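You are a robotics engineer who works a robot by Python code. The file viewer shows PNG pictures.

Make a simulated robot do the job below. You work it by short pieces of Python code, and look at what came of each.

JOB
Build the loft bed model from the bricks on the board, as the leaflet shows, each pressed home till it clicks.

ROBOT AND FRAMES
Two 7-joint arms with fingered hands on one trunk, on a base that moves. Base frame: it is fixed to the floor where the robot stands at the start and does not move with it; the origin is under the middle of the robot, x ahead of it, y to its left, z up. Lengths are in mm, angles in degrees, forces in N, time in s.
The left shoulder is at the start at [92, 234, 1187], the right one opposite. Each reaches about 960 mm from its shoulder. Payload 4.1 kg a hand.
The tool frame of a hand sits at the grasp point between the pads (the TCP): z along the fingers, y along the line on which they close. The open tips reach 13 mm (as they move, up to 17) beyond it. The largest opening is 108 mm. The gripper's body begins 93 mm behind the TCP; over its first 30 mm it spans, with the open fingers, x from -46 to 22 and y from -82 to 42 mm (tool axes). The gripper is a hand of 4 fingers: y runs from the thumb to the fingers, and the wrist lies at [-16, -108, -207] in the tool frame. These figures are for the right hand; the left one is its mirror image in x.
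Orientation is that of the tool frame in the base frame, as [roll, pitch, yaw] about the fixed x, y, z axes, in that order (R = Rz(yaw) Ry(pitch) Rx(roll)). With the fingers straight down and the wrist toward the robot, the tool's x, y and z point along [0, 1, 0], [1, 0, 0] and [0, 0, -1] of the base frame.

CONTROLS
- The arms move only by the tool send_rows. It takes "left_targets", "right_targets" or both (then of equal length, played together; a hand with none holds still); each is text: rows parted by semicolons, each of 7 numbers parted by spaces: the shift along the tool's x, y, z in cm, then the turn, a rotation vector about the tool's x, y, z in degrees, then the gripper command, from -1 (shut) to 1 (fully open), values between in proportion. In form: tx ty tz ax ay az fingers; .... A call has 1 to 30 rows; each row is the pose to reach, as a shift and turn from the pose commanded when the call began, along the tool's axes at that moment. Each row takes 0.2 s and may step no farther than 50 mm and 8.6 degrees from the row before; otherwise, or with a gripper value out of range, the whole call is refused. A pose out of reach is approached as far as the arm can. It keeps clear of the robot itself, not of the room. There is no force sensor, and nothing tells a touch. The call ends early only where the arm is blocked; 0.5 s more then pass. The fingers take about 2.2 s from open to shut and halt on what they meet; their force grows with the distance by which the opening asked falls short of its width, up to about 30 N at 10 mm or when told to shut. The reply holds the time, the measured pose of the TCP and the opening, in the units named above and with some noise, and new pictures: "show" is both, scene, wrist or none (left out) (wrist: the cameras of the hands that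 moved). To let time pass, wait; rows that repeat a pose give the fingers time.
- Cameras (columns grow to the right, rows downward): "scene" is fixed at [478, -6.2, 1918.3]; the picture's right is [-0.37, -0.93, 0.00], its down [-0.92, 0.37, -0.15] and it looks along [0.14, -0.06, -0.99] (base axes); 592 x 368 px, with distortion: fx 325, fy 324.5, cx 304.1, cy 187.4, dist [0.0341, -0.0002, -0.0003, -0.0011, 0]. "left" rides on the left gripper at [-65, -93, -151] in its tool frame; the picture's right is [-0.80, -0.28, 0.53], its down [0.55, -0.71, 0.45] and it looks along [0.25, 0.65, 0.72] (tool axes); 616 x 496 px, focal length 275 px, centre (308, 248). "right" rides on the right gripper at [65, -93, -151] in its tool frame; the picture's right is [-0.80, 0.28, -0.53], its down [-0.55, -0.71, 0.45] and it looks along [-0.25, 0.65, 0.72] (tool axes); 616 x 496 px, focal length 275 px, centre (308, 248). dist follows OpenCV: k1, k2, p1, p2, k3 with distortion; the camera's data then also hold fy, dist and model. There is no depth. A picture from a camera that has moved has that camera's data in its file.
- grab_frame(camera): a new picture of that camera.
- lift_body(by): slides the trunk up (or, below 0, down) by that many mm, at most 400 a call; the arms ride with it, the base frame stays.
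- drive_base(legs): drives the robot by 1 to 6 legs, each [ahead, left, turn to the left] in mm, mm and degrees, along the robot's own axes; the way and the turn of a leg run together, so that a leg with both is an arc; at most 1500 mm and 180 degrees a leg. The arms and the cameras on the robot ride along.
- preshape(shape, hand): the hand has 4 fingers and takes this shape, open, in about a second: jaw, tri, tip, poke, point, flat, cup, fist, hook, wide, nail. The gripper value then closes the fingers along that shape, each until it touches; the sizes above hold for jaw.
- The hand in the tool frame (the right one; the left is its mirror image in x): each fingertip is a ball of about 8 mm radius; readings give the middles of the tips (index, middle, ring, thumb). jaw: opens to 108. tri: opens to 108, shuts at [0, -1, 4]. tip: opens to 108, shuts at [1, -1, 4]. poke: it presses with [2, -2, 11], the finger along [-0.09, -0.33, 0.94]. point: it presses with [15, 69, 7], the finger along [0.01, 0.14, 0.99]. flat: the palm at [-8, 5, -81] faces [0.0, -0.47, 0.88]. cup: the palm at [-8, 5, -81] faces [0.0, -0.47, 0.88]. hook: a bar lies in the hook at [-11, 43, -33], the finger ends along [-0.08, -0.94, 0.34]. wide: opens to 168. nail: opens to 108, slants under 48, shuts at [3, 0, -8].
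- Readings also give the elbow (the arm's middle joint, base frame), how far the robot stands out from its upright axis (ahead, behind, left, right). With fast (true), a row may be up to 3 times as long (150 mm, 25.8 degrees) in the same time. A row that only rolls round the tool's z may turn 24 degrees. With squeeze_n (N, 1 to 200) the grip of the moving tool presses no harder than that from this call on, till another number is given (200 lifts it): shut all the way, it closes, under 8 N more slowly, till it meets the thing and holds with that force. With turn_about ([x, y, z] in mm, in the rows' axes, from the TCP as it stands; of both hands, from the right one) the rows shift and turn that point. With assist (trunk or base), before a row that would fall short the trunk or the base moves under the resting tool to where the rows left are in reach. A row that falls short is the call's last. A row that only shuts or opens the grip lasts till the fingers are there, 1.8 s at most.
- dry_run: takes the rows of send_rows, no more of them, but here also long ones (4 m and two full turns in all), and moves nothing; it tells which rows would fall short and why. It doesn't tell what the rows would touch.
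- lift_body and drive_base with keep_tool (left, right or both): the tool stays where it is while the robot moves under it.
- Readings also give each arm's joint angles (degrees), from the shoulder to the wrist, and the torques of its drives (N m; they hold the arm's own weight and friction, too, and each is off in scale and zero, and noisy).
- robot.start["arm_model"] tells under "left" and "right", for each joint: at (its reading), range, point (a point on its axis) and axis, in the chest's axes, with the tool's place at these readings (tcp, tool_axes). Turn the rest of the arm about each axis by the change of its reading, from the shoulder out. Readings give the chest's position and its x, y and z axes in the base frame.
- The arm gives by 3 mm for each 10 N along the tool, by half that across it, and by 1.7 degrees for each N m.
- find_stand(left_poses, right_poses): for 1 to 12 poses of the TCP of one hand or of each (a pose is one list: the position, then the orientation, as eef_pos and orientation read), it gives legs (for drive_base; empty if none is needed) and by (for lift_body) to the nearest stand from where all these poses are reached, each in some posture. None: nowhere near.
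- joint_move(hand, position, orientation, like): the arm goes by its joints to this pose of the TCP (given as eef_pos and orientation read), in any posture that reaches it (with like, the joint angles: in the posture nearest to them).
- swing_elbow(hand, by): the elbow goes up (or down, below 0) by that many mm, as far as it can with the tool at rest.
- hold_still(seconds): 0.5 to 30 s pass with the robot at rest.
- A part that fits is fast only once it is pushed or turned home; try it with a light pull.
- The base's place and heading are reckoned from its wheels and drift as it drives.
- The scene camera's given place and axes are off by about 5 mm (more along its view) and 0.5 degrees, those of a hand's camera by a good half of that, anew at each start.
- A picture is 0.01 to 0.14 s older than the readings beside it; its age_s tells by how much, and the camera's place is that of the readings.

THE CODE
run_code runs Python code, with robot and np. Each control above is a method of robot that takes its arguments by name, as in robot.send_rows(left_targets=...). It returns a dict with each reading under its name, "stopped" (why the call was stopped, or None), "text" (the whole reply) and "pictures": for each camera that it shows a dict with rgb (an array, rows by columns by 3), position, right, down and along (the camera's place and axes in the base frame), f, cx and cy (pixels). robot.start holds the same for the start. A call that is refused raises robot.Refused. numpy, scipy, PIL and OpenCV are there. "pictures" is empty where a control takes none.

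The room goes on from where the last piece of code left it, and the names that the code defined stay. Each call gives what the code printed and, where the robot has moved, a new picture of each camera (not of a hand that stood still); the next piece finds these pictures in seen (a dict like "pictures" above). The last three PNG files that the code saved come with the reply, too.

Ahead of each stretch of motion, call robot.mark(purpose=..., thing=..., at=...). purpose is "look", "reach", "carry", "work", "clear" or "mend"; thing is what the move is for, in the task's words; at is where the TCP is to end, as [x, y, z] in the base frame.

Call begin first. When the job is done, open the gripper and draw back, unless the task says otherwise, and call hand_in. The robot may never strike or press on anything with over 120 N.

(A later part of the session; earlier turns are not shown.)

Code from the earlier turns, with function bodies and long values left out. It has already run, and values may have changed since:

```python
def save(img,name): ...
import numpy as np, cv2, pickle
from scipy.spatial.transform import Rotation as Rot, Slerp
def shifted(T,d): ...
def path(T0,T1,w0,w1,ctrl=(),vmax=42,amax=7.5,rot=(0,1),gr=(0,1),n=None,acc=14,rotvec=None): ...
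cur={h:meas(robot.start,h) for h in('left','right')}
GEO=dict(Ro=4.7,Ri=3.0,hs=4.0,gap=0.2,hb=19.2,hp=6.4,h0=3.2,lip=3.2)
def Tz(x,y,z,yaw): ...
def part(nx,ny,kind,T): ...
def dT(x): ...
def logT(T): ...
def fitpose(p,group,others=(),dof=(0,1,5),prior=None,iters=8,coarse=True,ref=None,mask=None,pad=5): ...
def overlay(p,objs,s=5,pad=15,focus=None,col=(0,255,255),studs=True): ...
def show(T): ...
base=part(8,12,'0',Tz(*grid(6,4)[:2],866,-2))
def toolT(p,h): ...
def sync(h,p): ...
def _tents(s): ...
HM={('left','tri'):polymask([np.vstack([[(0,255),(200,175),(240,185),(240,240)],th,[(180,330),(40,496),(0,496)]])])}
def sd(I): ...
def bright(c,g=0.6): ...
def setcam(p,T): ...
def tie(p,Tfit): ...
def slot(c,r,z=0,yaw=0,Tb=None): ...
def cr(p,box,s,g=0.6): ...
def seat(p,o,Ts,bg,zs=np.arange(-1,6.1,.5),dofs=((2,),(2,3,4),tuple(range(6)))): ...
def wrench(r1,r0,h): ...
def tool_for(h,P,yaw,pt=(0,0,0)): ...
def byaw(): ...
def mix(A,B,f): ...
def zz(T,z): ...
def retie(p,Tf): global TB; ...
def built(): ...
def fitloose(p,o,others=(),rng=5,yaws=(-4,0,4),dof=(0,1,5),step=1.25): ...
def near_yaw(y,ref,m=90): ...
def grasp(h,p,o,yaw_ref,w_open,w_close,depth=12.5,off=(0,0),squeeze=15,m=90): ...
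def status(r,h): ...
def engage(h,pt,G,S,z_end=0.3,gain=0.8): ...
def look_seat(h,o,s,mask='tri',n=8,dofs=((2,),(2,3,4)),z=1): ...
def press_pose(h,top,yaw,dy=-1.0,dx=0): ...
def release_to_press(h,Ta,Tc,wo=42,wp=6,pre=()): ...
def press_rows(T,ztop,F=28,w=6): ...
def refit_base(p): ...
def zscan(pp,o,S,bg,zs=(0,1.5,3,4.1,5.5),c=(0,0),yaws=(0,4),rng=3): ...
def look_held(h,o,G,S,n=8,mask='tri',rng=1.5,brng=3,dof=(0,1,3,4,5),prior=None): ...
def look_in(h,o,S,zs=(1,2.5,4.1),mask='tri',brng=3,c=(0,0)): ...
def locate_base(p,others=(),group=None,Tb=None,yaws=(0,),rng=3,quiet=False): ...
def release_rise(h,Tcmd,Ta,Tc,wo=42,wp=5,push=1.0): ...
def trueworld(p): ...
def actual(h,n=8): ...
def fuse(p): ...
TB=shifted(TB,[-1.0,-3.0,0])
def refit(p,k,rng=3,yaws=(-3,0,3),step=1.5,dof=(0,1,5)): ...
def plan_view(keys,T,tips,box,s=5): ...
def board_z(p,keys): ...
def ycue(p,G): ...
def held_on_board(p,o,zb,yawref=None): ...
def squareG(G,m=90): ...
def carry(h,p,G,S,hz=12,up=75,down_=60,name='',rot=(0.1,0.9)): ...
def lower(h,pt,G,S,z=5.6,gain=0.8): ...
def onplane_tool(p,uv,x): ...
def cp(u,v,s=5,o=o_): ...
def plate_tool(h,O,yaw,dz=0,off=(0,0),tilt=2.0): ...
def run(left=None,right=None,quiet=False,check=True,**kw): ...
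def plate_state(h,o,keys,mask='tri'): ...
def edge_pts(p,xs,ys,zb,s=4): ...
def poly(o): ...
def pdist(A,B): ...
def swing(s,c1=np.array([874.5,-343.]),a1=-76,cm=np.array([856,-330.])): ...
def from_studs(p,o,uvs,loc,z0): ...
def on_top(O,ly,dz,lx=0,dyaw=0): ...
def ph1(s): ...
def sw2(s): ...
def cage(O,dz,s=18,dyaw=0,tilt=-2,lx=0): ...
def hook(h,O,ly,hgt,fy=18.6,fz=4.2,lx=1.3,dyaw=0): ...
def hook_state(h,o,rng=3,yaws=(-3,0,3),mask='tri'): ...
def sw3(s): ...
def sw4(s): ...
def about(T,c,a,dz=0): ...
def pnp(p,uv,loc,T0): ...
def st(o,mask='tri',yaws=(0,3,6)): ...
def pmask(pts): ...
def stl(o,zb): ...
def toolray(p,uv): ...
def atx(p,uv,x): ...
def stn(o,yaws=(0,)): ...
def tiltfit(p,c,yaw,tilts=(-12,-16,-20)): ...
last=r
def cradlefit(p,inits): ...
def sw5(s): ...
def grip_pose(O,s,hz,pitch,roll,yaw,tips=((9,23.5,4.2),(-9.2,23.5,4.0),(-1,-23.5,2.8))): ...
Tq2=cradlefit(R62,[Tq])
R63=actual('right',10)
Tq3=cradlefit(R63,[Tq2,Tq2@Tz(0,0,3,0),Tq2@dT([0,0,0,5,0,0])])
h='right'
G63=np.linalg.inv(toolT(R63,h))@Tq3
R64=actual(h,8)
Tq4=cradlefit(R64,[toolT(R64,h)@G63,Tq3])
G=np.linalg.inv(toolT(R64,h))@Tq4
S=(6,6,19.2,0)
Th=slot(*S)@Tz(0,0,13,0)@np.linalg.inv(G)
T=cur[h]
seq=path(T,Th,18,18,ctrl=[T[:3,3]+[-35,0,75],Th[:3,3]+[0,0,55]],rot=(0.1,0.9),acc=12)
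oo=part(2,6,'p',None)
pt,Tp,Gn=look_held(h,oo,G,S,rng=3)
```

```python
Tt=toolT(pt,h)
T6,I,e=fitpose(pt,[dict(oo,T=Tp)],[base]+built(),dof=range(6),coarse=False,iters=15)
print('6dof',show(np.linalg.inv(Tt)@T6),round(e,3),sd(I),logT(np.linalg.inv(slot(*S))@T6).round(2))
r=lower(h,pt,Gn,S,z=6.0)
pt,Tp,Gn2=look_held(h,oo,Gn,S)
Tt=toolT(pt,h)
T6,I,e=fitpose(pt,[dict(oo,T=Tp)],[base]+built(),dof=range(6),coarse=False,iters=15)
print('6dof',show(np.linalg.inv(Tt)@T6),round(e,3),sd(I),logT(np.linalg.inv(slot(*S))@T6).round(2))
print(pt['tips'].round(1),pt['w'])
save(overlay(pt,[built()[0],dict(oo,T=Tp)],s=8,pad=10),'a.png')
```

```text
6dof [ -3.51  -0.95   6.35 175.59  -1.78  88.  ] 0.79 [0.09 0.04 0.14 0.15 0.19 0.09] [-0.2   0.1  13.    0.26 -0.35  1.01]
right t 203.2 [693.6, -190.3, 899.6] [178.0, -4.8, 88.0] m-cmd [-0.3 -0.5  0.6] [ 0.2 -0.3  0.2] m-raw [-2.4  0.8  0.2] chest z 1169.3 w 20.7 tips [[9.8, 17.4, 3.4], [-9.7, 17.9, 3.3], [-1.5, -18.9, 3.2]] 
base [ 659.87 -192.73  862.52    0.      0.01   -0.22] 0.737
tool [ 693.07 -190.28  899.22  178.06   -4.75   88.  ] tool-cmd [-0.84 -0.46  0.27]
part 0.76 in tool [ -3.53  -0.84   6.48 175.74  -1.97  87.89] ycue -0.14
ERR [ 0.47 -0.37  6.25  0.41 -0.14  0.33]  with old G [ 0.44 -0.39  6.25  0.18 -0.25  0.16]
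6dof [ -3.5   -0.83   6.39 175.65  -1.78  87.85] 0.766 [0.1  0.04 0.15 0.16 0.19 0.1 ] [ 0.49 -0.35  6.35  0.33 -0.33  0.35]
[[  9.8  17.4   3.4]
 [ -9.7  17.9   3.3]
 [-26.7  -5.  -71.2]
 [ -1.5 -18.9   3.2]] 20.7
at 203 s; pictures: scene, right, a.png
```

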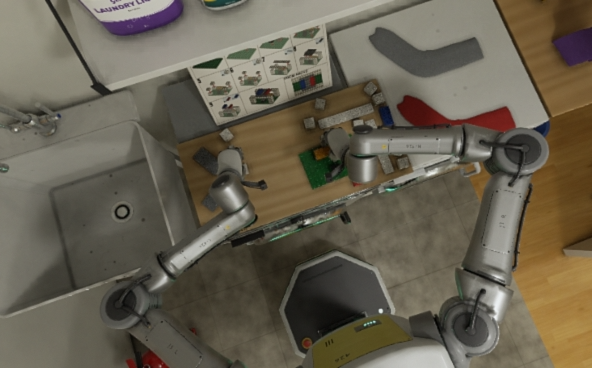

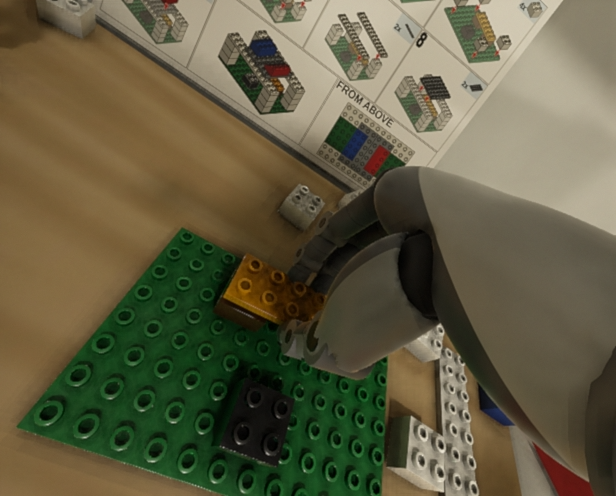

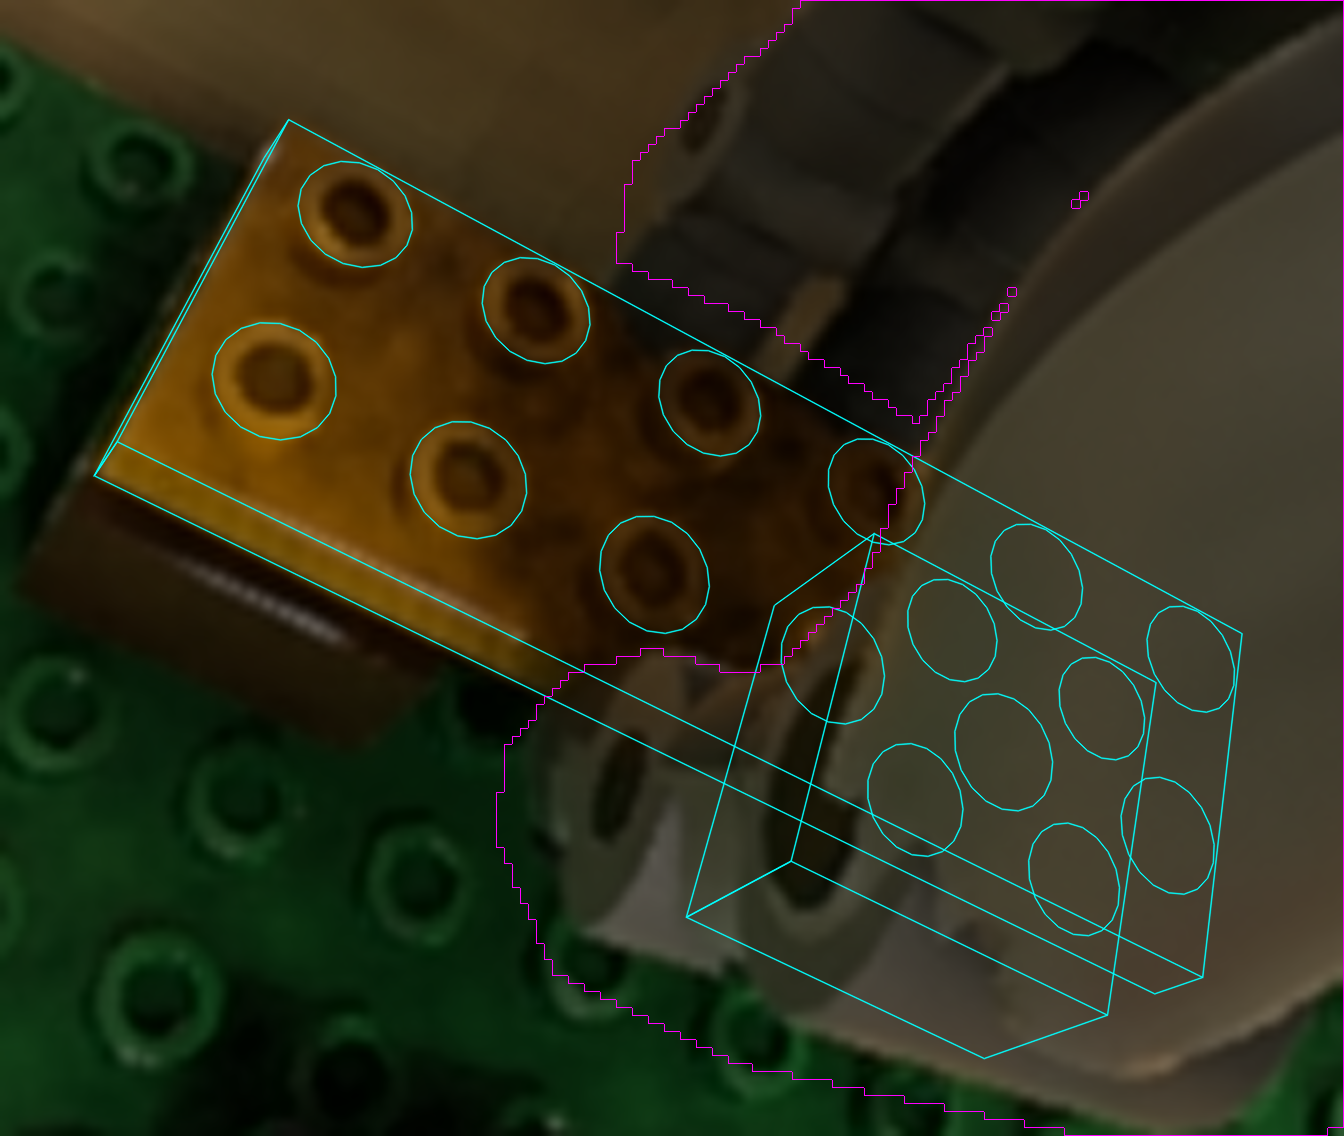

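```python
r0=last
Gm=mix(Gn,Gn2,0.5)
r=engage(h,pt,Gm,slot(*S),z_end=0.0,gain=0.7)
print(wrench(last,r0,h))
pt,out=look_in(h,oo,S)
Tt=toolT(pt,h)
T6,I,e=fitpose(pt,[dict(oo,T=out[2.5])],[base]+built(),dof=range(6),coarse=False,iters=15)
print('6dof',show(np.linalg.inv(Tt)@T6),round(e,3),sd(I),logT(np.linalg.inv(slot(*S))@T6).round(2))
print(pt['tips'].round(1),pt['w'])
save(overlay(pt,[built()[1],dict(oo,T=T6)],s=8,pad=10),'a.png')
```

```text
right t 204.5 [692.5, -189.0, 895.4] [178.2, -4.3, 88.0] m-cmd [-0.3  1.   2.4] [-0.2  0.   0.2] m-raw [-3.2  1.9  2.3] chest z 1168.1 w 21.1 tips [[8.1, 16.8, 4.4], [-9.7, 17.9, 3.3], [-1.5, -18.9, 3.2]] 
[-0.9 -0.2 -4.5]
base [ 660.1  -192.54  862.26   -0.06   -0.04   -0.46] 0.71
tool [ 692.6  -189.13  895.58  178.24   -4.33   88.04]
   [ 1.75  0.13  1.    1.72 -1.79  1.05] 0.763 in tool [-4.1  1.1  8.1] ycue 1.9
   [ 0.74  0.37  2.5   1.59 -1.09  0.83] 0.791 in tool [-3.8  0.2  6.6] ycue 0.96
   [-0.27  0.44  4.1   0.62 -0.43  0.25] 0.794 in tool [-3.6 -0.8  5. ] ycue -0.01
6dof [ -3.86  -0.29   5.73 176.23  -0.93  88.15] 0.796 [0.09 0.06 0.14 0.18 0.21 0.1 ] [ 0.27  0.26  3.37  0.51 -0.97  0.3 ]
[[  8.1  16.8   4.4]
 [ -9.7  17.9   3.3]
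 [-26.7  -5.  -71.2]
 [ -1.5 -18.9   3.2]] 21.1
at 204 s; pictures: scene, right, a.png
```

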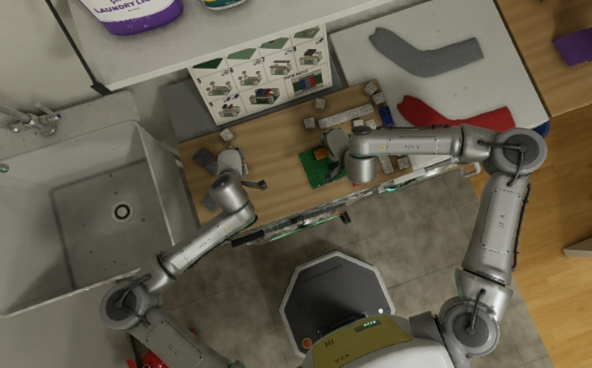

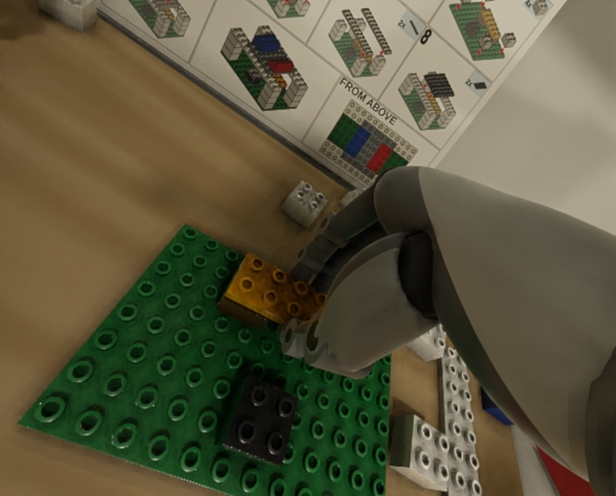

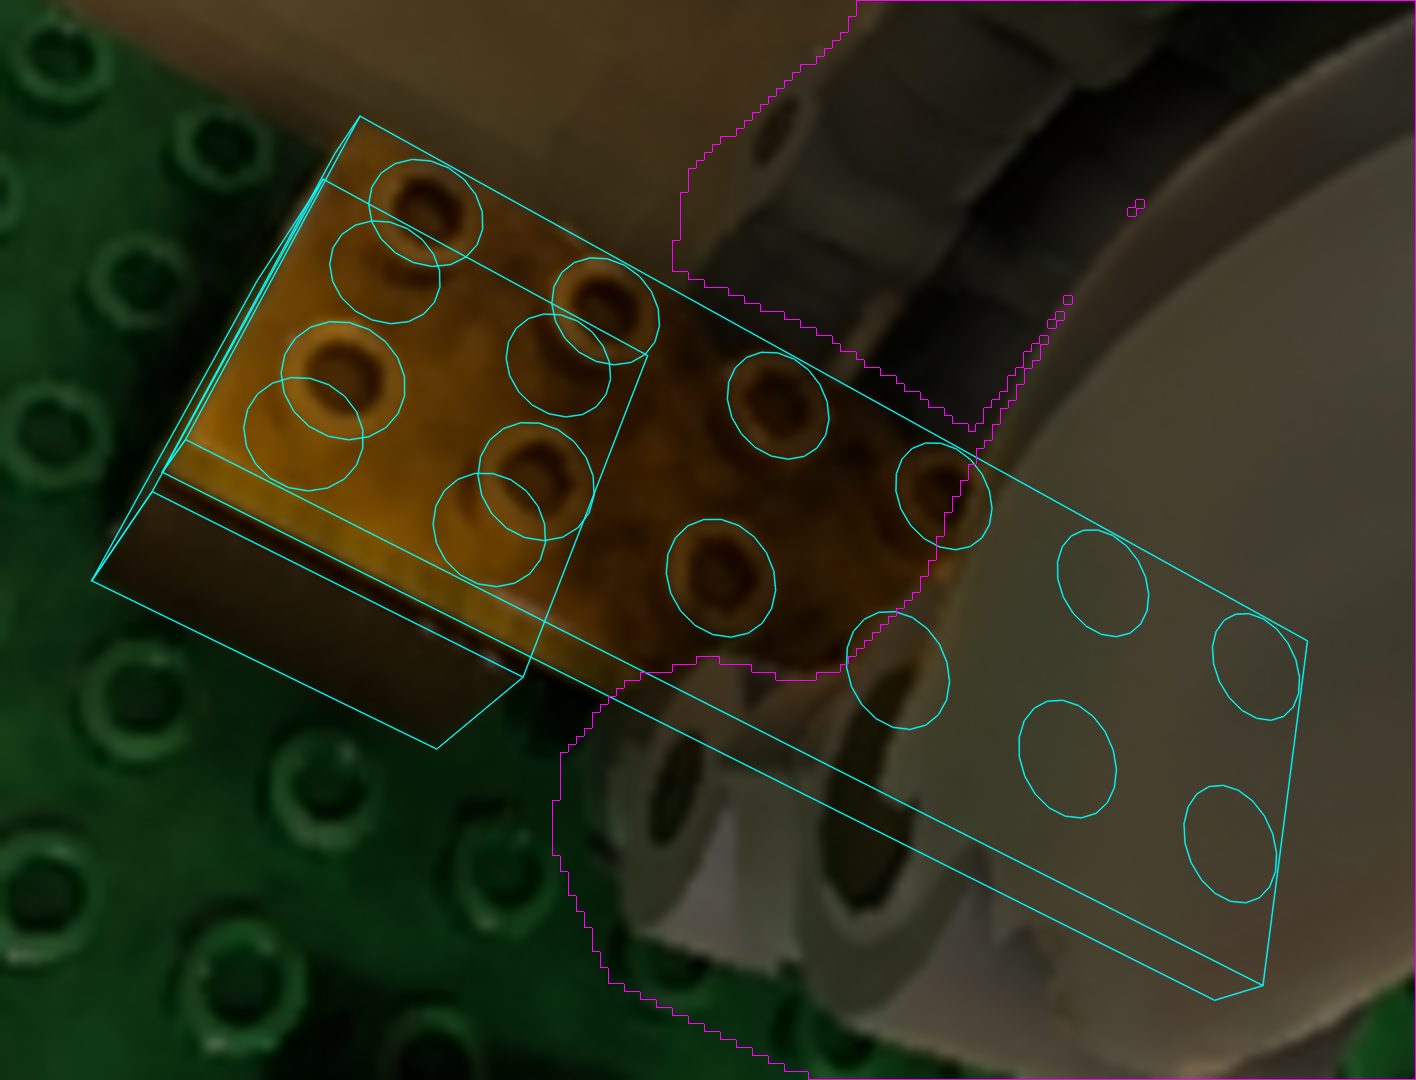

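```python
robot.mark(purpose='work',thing='orange 2x6 plate',at=list(cur[h][:3,3]-[0,0,3]))
T=cur[h]
r=run(right=[(shifted(T,[0,0,-1.5]),18),(shifted(T,[0,0,-3]),18)])
print(wrench(last,r0,h))
pt,out=look_in(h,oo,S)
Tt=toolT(pt,h)
T6,I,e=fitpose(pt,[dict(oo,T=out[2.5])],[base]+built(),dof=range(6),coarse=False,iters=15)
print('6dof',show(np.linalg.inv(Tt)@T6),round(e,3),sd(I),logT(np.linalg.inv(slot(*S))@T6).round(2))
print(pt['tips'].round(1),pt['w'])
save(overlay(pt,[built()[1],dict(oo,T=T6)],s=8,pad=10),'a.png')
```

```text
right t 205.4 [694.8, -189.6, 894.9] [178.1, -4.3, 88.0] m-cmd [2.  0.4 4.9] [-0.2 -0.1  0.2] m-raw [-0.9  1.3  4.8] chest z 1168.1 w 22.2 tips [[9.0, 16.8, 4.4], [-9.0, 18.1, 3.2], [-1.5, -18.9, 3.2]] 
[ 0.1  0.6 -8.8]
base [ 661.09 -193.73  862.07   -0.03   -0.04   -0.46] 0.716
tool [ 693.85 -190.31  894.35  178.22   -4.37   88.02]
   [ 1.67  0.18  1.    1.79 -1.76  1.19] 0.758 in tool [-4.   0.8  6.9] ycue 1.54
   [ 0.65  0.22  2.5   0.85 -0.74  0.66] 0.782 in tool [-3.9 -0.2  5.4] ycue 0.59
   [-0.39  0.42  4.1   0.41 -0.18  0.31] 0.791 in tool [-3.6 -1.2  3.8] ycue -0.44
6dof [ -3.79  -0.55   4.71 176.28  -1.24  87.98] 0.786 [0.1  0.05 0.15 0.17 0.19 0.1 ] [ 0.24  0.28  3.15  0.58 -0.68  0.46]
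[[  9.   16.8   4.4]
 [ -9.   18.1   3.2]
 [-26.7  -5.  -71.2]
 [ -1.5 -18.9   3.2]] 22.2
at 205 s; pictures: scene, a.png
```

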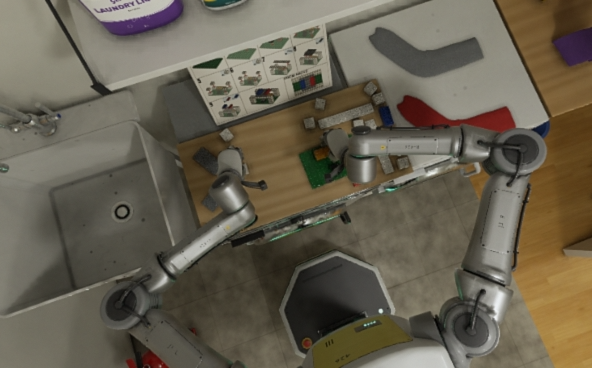

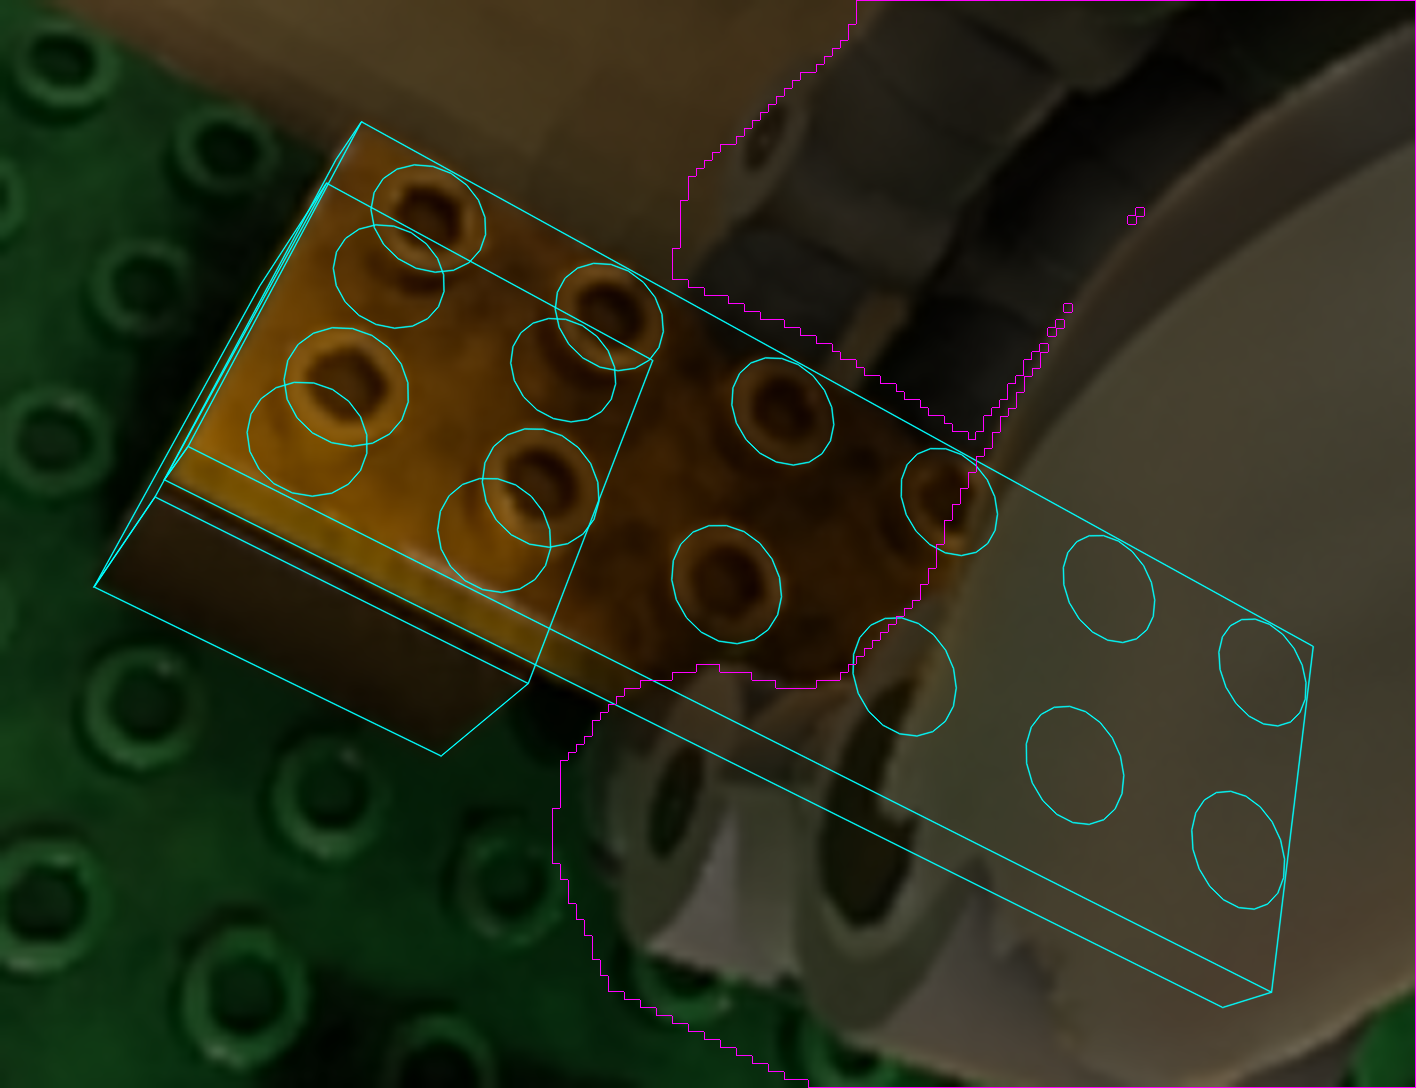

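```python
T=cur[h]; TB_before=TB.copy()
def nud(T,d,yaw=0):
    U=shifted(T,d); U[:3,:3]=Rot.from_euler('z',yaw,degrees=True).as_matrix()@U[:3,:3]; return U
r=run(right=[(nud(T,[0.5,-0.5,0.3],-0.25),18),(nud(T,[0.9,-1.0,0.5],-0.5),18)])
print(wrench(last,r0,h))
def chk():
    global pt,out,T6
    pt,out=look_in(h,oo,S)
    Tt=toolT(pt,h)
    T6,I,e=fitpose(pt,[dict(oo,T=out[2.5])],[base]+built(),dof=range(6),coarse=False,iters=15)
    print('6dof',show(np.linalg.inv(Tt)@T6),round(e,3),sd(I),logT(np.linalg.inv(slot(*S))@T6).round(2))
    print(pt['tips'].round(1).tolist(),pt['w'])
    print('base in tool',show(np.linalg.inv(Tt)@slot(*S)))
    save(cr(pt,(200,240,340,350),8),'a.png')
chk()
```

```text
right t 206.3 [695.0, -189.8, 895.0] [178.0, -4.4, 87.6] m-cmd [1.3 1.2 4.5] [-0.1 -0.2  0.3] m-raw [-1.6  2.1  4.4] chest z 1168.1 w 21.8 tips [[9.0, 16.8, 4.4], [-8.9, 17.5, 3.2], [-1.5, -18.9, 3.2]] 
[ 1.2 -0.7 -8.1]
base [ 660.64 -193.59  862.15   -0.01   -0.1    -0.49] 0.735
tool [ 693.61 -190.38  894.41  178.19   -4.49   87.53]
   [ 1.67  0.01  1.    0.94 -1.39  0.75] 0.75 in tool [-4.   0.6  6.9] ycue 1.52
   [ 0.72  0.24  2.5   0.79 -0.88  0.61] 0.779 in tool [-3.7 -0.3  5.4] ycue 0.61
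   [-0.37  0.55  4.1   0.7  -0.04  0.42] 0.782 in tool [-3.3 -1.3  3.8] ycue -0.46
6dof [ -3.44  -1.04   4.33 176.27  -1.95  87.57] 0.782 [0.1  0.06 0.15 0.18 0.2  0.11] [-0.06  0.45  3.6   0.67 -0.05  0.46]
[[9.0, 16.8, 4.4], [-8.9, 17.5, 3.2], [-26.7, -5.0, -71.2], [-1.5, -18.9, 3.2]] 21.8
base in tool [ -4.16  -1.07   7.88 175.58  -1.96  88.03]
at 206 s; pictures: scene, a.png
```

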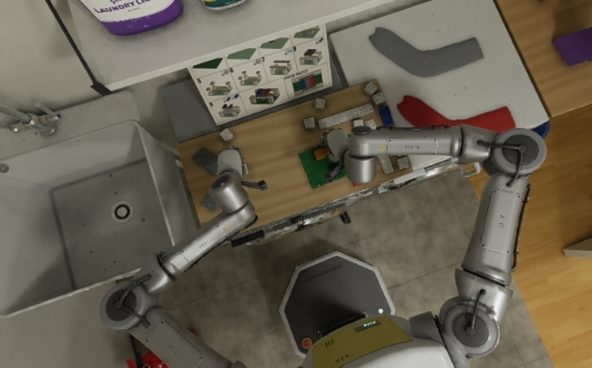

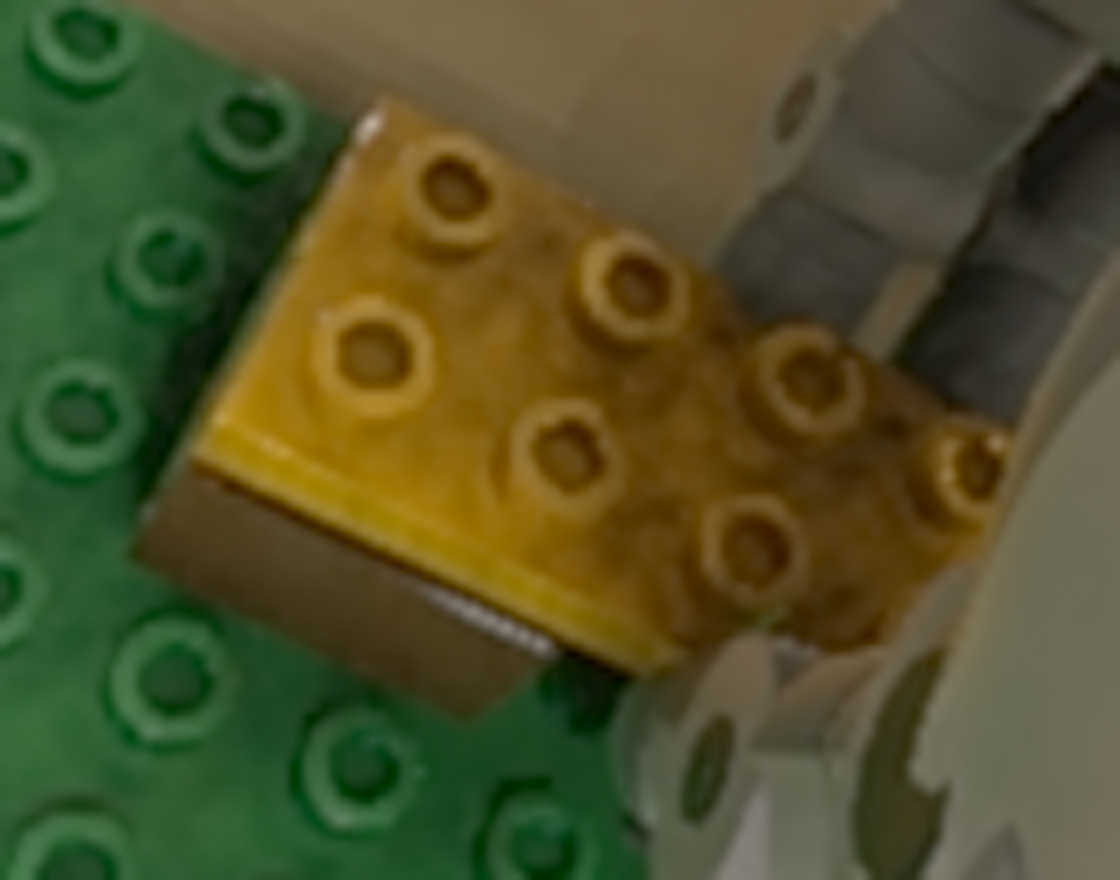

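```python
T=cur[h]
r=run(right=[(nud(T,[0,-0.2,1.5]),18),(nud(T,[0,-0.5,2.5],-0.1),18)])
print(wrench(last,r0,h))
chk()
```

```text
right t 207.2 [695.7, -190.7, 894.6] [178.2, -4.5, 87.2] m-cmd [2.  0.8 1.6] [-0.  0. -0.] m-raw [-0.9  1.7  1.5] chest z 1168.0 w 20.6 tips [[9.0, 16.8, 4.4], [-9.9, 17.9, 4.5], [-1.5, -18.9, 3.2]] 
[ 0.7 -1.5 -3.3]
base [ 662.36 -193.89  862.34   -0.09   -0.07   -0.72] 0.72
tool [ 695.18 -190.83  895.22  178.3    -4.58   87.15]
   [ 1.51  0.01  1.    1.14 -1.01  0.71] 0.726 in tool [-4.1  0.6  7.7] ycue 1.45
   [ 0.52  0.25  2.5   1.   -0.29  0.54] 0.754 in tool [-3.7 -0.3  6.2] ycue 0.51
   [-0.55  0.41  4.1   0.36  0.77  0.16] 0.751 in tool [-3.5 -1.3  4.6] ycue -0.55
6dof [ -3.67  -0.68   5.48 175.95  -1.55  87.54] 0.753 [0.11 0.06 0.16 0.18 0.21 0.11] [ 0.15  0.27  3.25  0.46 -0.34  0.32]
[[9.0, 16.8, 4.4], [-9.9, 17.9, 4.5], [-26.7, -5.0, -71.2], [-1.5, -18.9, 3.2]] 20.6
base in tool [ -4.2   -0.91   8.69 175.48  -1.87  87.88]
at 207 s; pictures: scene, a.png
```

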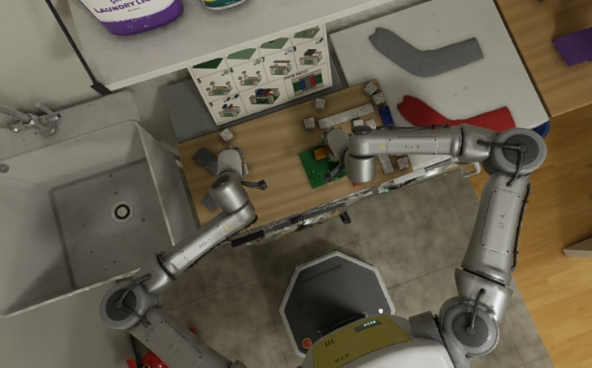

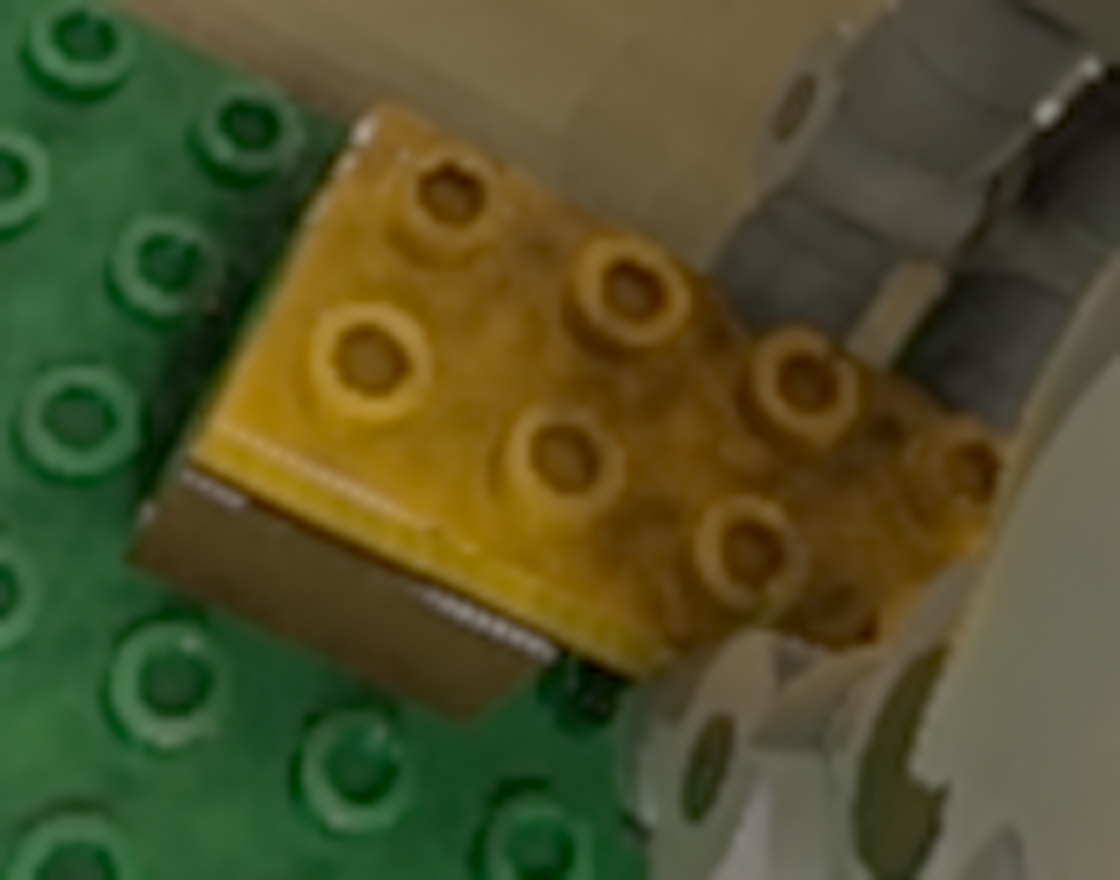

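```python
def studtop(S,kind,d=(0,0)):
    return (slot(*S)@[d[0],d[1],GEO['hb' if kind in 'bs' else 'hp']+GEO['hs'],1])[:3]
Ta=toolT(pt,h); cur[h]=shifted(Ta,[0,0,-1.3])
top=studtop(S,'p'); Tc=press_pose(h,top+[0,0,2.5],byaw(),dy=0)
robot.mark(purpose='work',thing='orange 2x6 plate',at=list(Tc[:3,3]))
r=release_rise(h,cur[h],Ta,Tc,push=0.5)
r_free=last
p=fuse(actual(h,8)); p['hand']=HM[h,'press']
Tf=locate_base(p,[dict(oo,T=slot(*S)@Tz(0,0,2.5,0))],built()); pt=retie(p,Tf); Tt=toolT(pt,h); print('tool',show(Tt),'want',show(press_pose(h,studtop(S,'p'),byaw(),dy=0)))
o3=seat(pt,oo,slot(*S),[base]+built())
print(pt['tips'].round(1).tolist())
save(overlay(pt,[built()[1],dict(oo,T=o3[0])],s=7,pad=10),'a.png')
```

```text
right t 211.2 [696.1, -195.1, 914.9] [180.0, 0.1, 89.1] m-cmd [ 1.7 -0.8 -1.8] [-0.1  0.  -0.2] m-raw [ 0.2  0.7 -1. ] chest z 1168.4 w 5.0 tips [[8.8, 6.9, 2.8], [-10.5, 7.4, 3.5], [1.8, -6.1, 2.1]] 
base [ 662.22 -193.91  861.7    -0.13    0.05   -0.82] 0.753
tool [ 694.66 -195.01  916.06  179.9    -0.07   89.14] want [ 694.21 -194.36  908.2   180.      0.     89.18]
  seat (2,) [0.   0.   3.34 0.   0.   0.  ] 0.831 [0.05]
  seat (2, 3, 4) [ 0.    0.    3.34  0.03 -0.03  0.  ] 0.831 [0.07 0.08 0.17]
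  seat (0, 1, 2, 3, 4, 5) [-0.38  0.29  4.16  0.22 -0.1   0.08] 0.835 [0.07 0.06 0.14 0.14 0.19 0.07]
[[8.8, 6.9, 2.8], [-10.5, 7.4, 3.5], [-27.2, -7.3, -62.0], [1.8, -6.1, 2.1]]
at 211 s; pictures: scene, right, a.png
```

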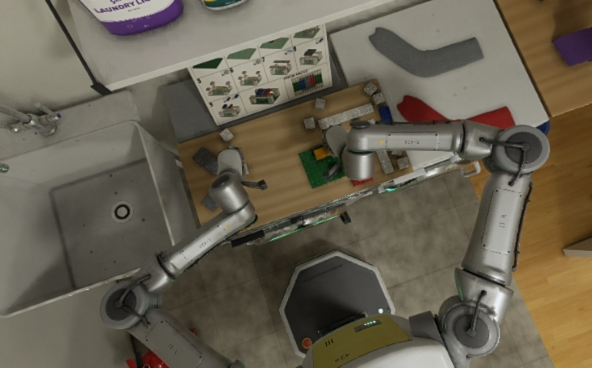

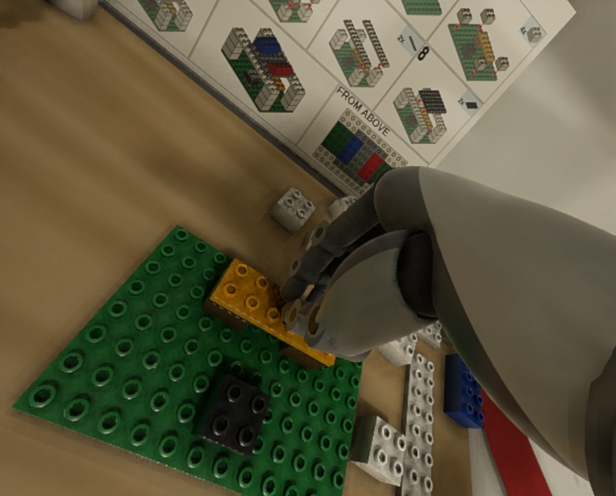

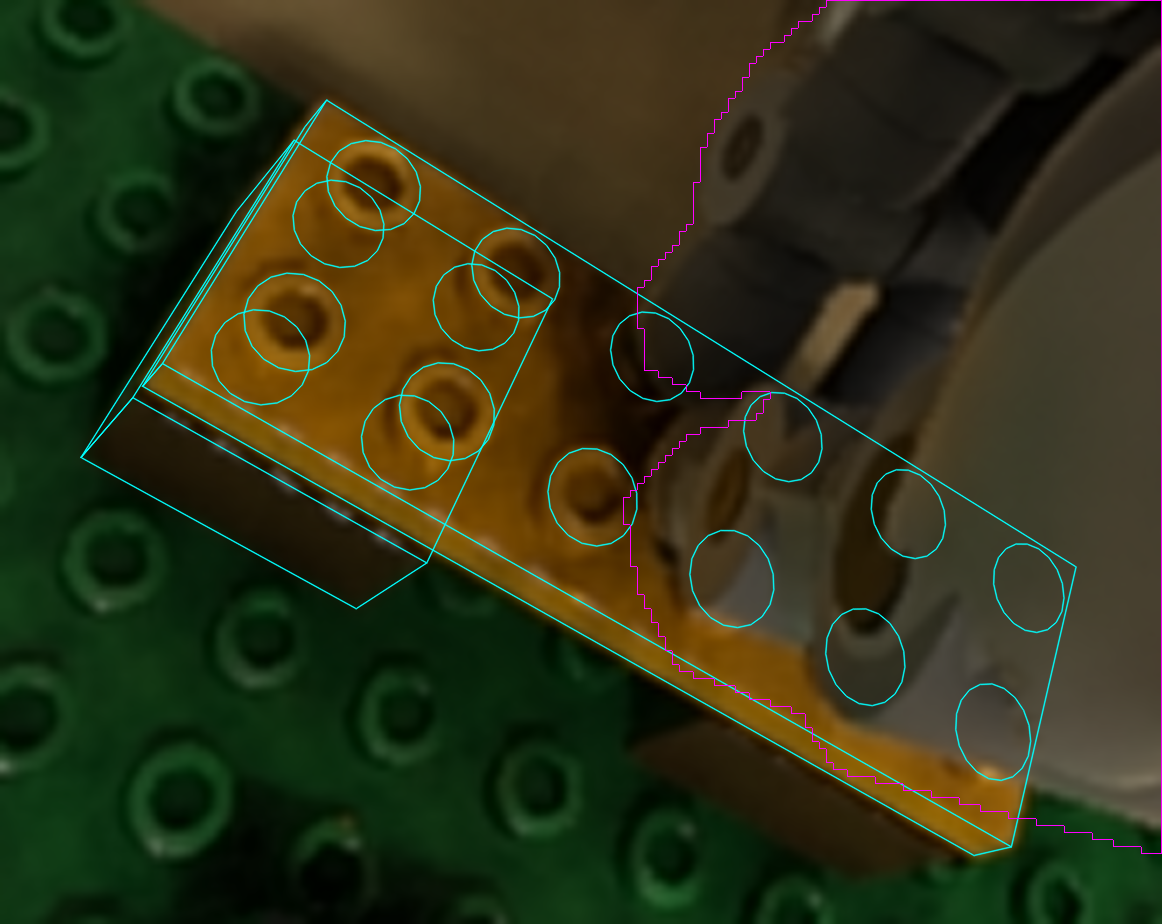

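```python
sync(h,pt); top=studtop(S,'p'); Tc=press_pose(h,top,byaw(),dy=0)
Tp0=zz(Tc,cur[h][2,3])
r=run(right=press_rows(Tp0,top[2],32,5))
print(wrench(last,r_free,h))
def look_press(h,o,S,mask='press',z0=1.5,show_=True,others=()):
    p=fuse(actual(h,8)); p['hand']=HM[h,mask]
    Tf=locate_base(p,[dict(o,T=slot(*S)@Tz(0,0,z0,0))]+list(others),built()); pt=retie(p,Tf); Tt=toolT(pt,h); print('tool',show(Tt),'tips',pt['tips'][[0,1,3]].round(1).tolist())
    o3=seat(pt,o,slot(*S),[base]+built()+list(others))
    if show_: save(overlay(pt,[dict(o,T=o3[0])],s=6,pad=25),'a.png')
    return pt,o3
pt,o3=look_press(h,oo,S)
```

```text
right t 213.1 [695.8, -193.7, 910.3] [179.2, 0.0, 89.0] m-cmd [ 1.6  0.7 14.4] [-0.  -0.8 -0.2] m-raw [ 0.5  1.5 14.6] chest z 1170.3 w 5.1 tips [[9.2, 8.1, 4.7], [-8.4, 9.0, 2.9], [-0.4, -12.1, 2.8]] 
[ -1.5   3.1 -32.8]
base [ 660.87 -193.37  862.56    0.02    0.05   -0.73] 0.73
tool [ 694.95 -193.82  910.48  179.13    0.     89.02] tips [[9.2, 8.1, 4.7], [-8.4, 9.0, 2.9], [-0.4, -12.1, 2.8]]
  seat (2,) [-0.   -0.    2.82  0.    0.    0.  ] 0.789 [0.06]
  seat (2, 3, 4) [-0.   -0.    1.63  0.14  4.21  0.  ] 0.82 [0.07 0.09 0.18]
  seat (0, 1, 2, 3, 4, 5) [-0.6   0.35  2.58  0.26  5.3   0.03] 0.827 [0.08 0.06 0.14 0.13 0.18 0.09]
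at 213 s; pictures: scene, right, a.png
```

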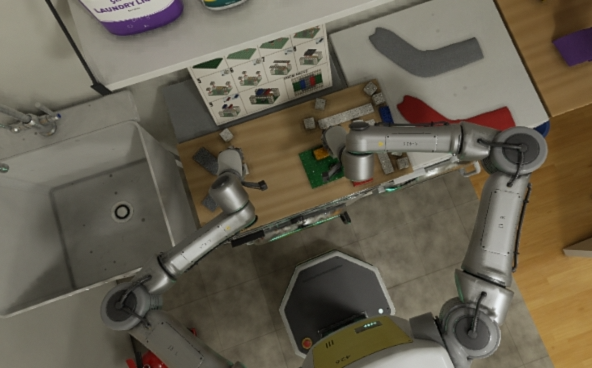

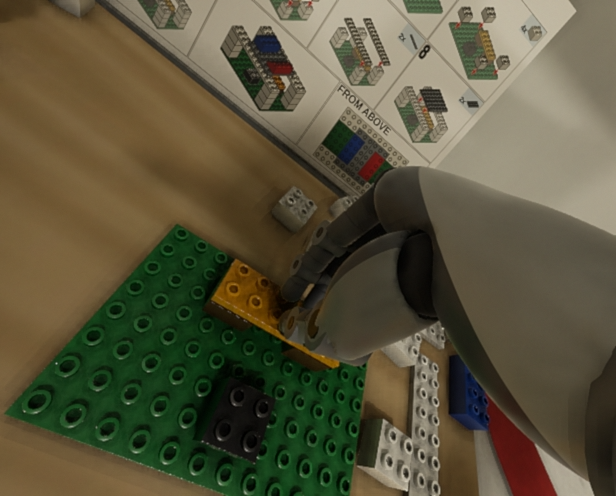

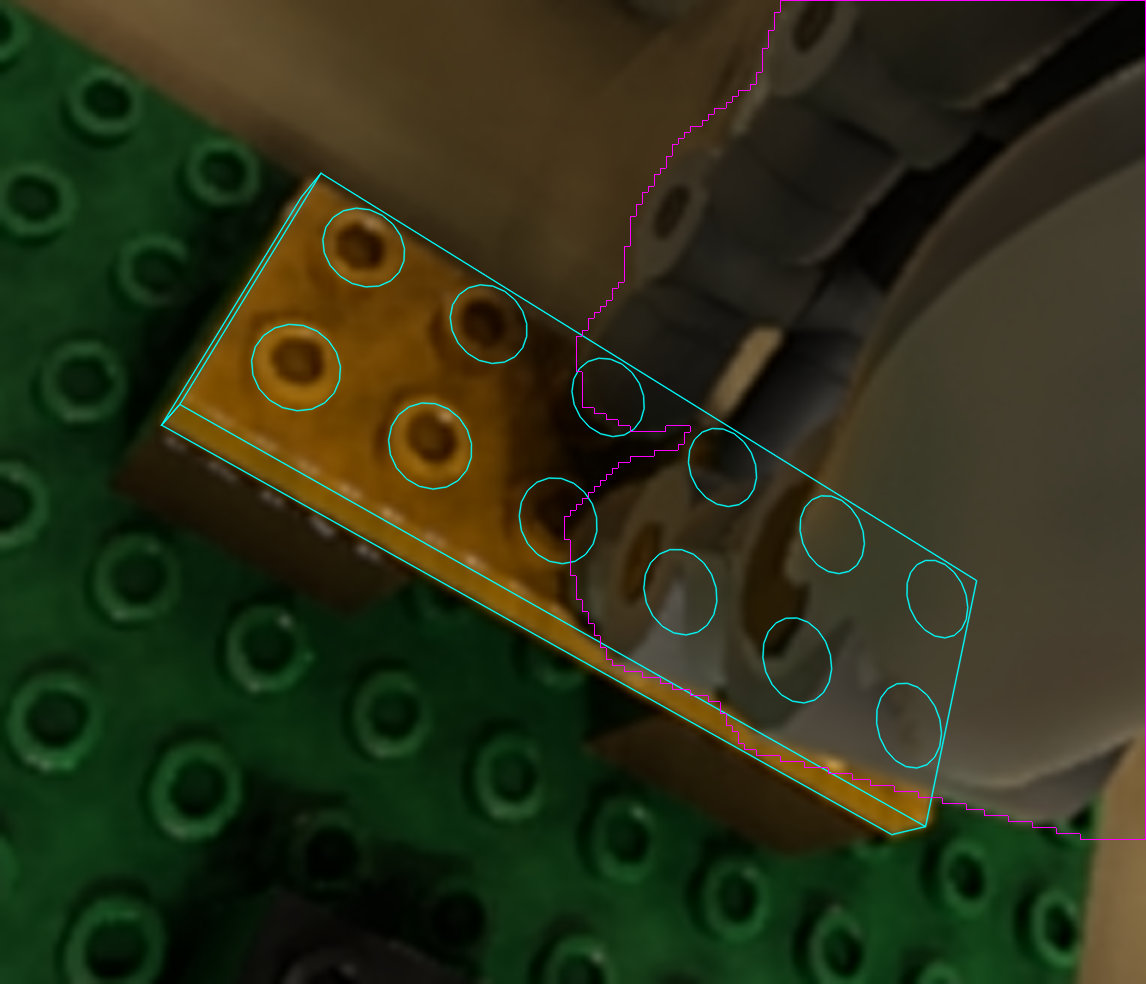

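```python
T=cur[h]; Tc=press_pose(h,top,byaw(),dy=6.0); z0=Tc[2,3]
r=run(right=[(zz(T,z0-4),5),(zz(T,z0+3),5),(zz(mix(T,Tc,.5),z0+7),5),(zz(Tc,z0+7),5)])
r_free=last
pt,o3=look_press(h,oo,S)
for k in (1,2):
    bo=built()[k]; T6,I,e=fitpose(pt,[bo],[base]+[b for i,b in enumerate(built()) if i!=k]+[dict(oo,T=o3[1])],dof=range(6),coarse=False,iters=12); print(k,logT(np.linalg.inv(bo['T'])@T6).round(2),round(e,2),sd(I))
save(cr(pt,(195,245,350,380),8),'b.png')
```

```text
right t 214.4 [688.5, -194.3, 915.5] [-179.9, 0.4, 89.1] m-cmd [ 0.3 -0.   0.3] [-0.4  0.1 -0.2] m-raw [-0.9  0.8  0.4] chest z 1169.0 w 4.0 tips [[10.0, 11.5, 4.4], [-8.4, 11.8, 5.3], [1.2, -11.1, 3.7]] 
base [ 662.25 -193.71  862.22   -0.04    0.05   -0.82] 0.721
tool [ 687.38 -194.38  914.96 -179.96    0.37   89.14] tips [[10.0, 11.5, 4.4], [-8.4, 11.8, 5.3], [1.2, -11.1, 3.7]]
  seat (2,) [ 0.   0.   2.9  0.   0.  -0. ] 0.731 [0.07]
  seat (2, 3, 4) [ 0.    0.    1.73  0.08  4.32 -0.  ] 0.769 [0.13 0.16 0.22]
  seat (0, 1, 2, 3, 4, 5) [0.56 0.39 0.43 1.67 4.03 0.54] 0.77 [0.14 0.08 0.24 0.24 0.25 0.15]
1 [ 0.15  0.03  0.96 -1.2  -3.18  0.57] 0.79 [0.34 0.21 0.63 1.1  0.93 0.58]
2 [ 0.91  0.29  0.65  0.29 -2.76  0.39] 0.59 [0.06 0.2  0.25 0.48 0.22 0.15]
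at 214 s; pictures: scene, right, a.png, b.png
```

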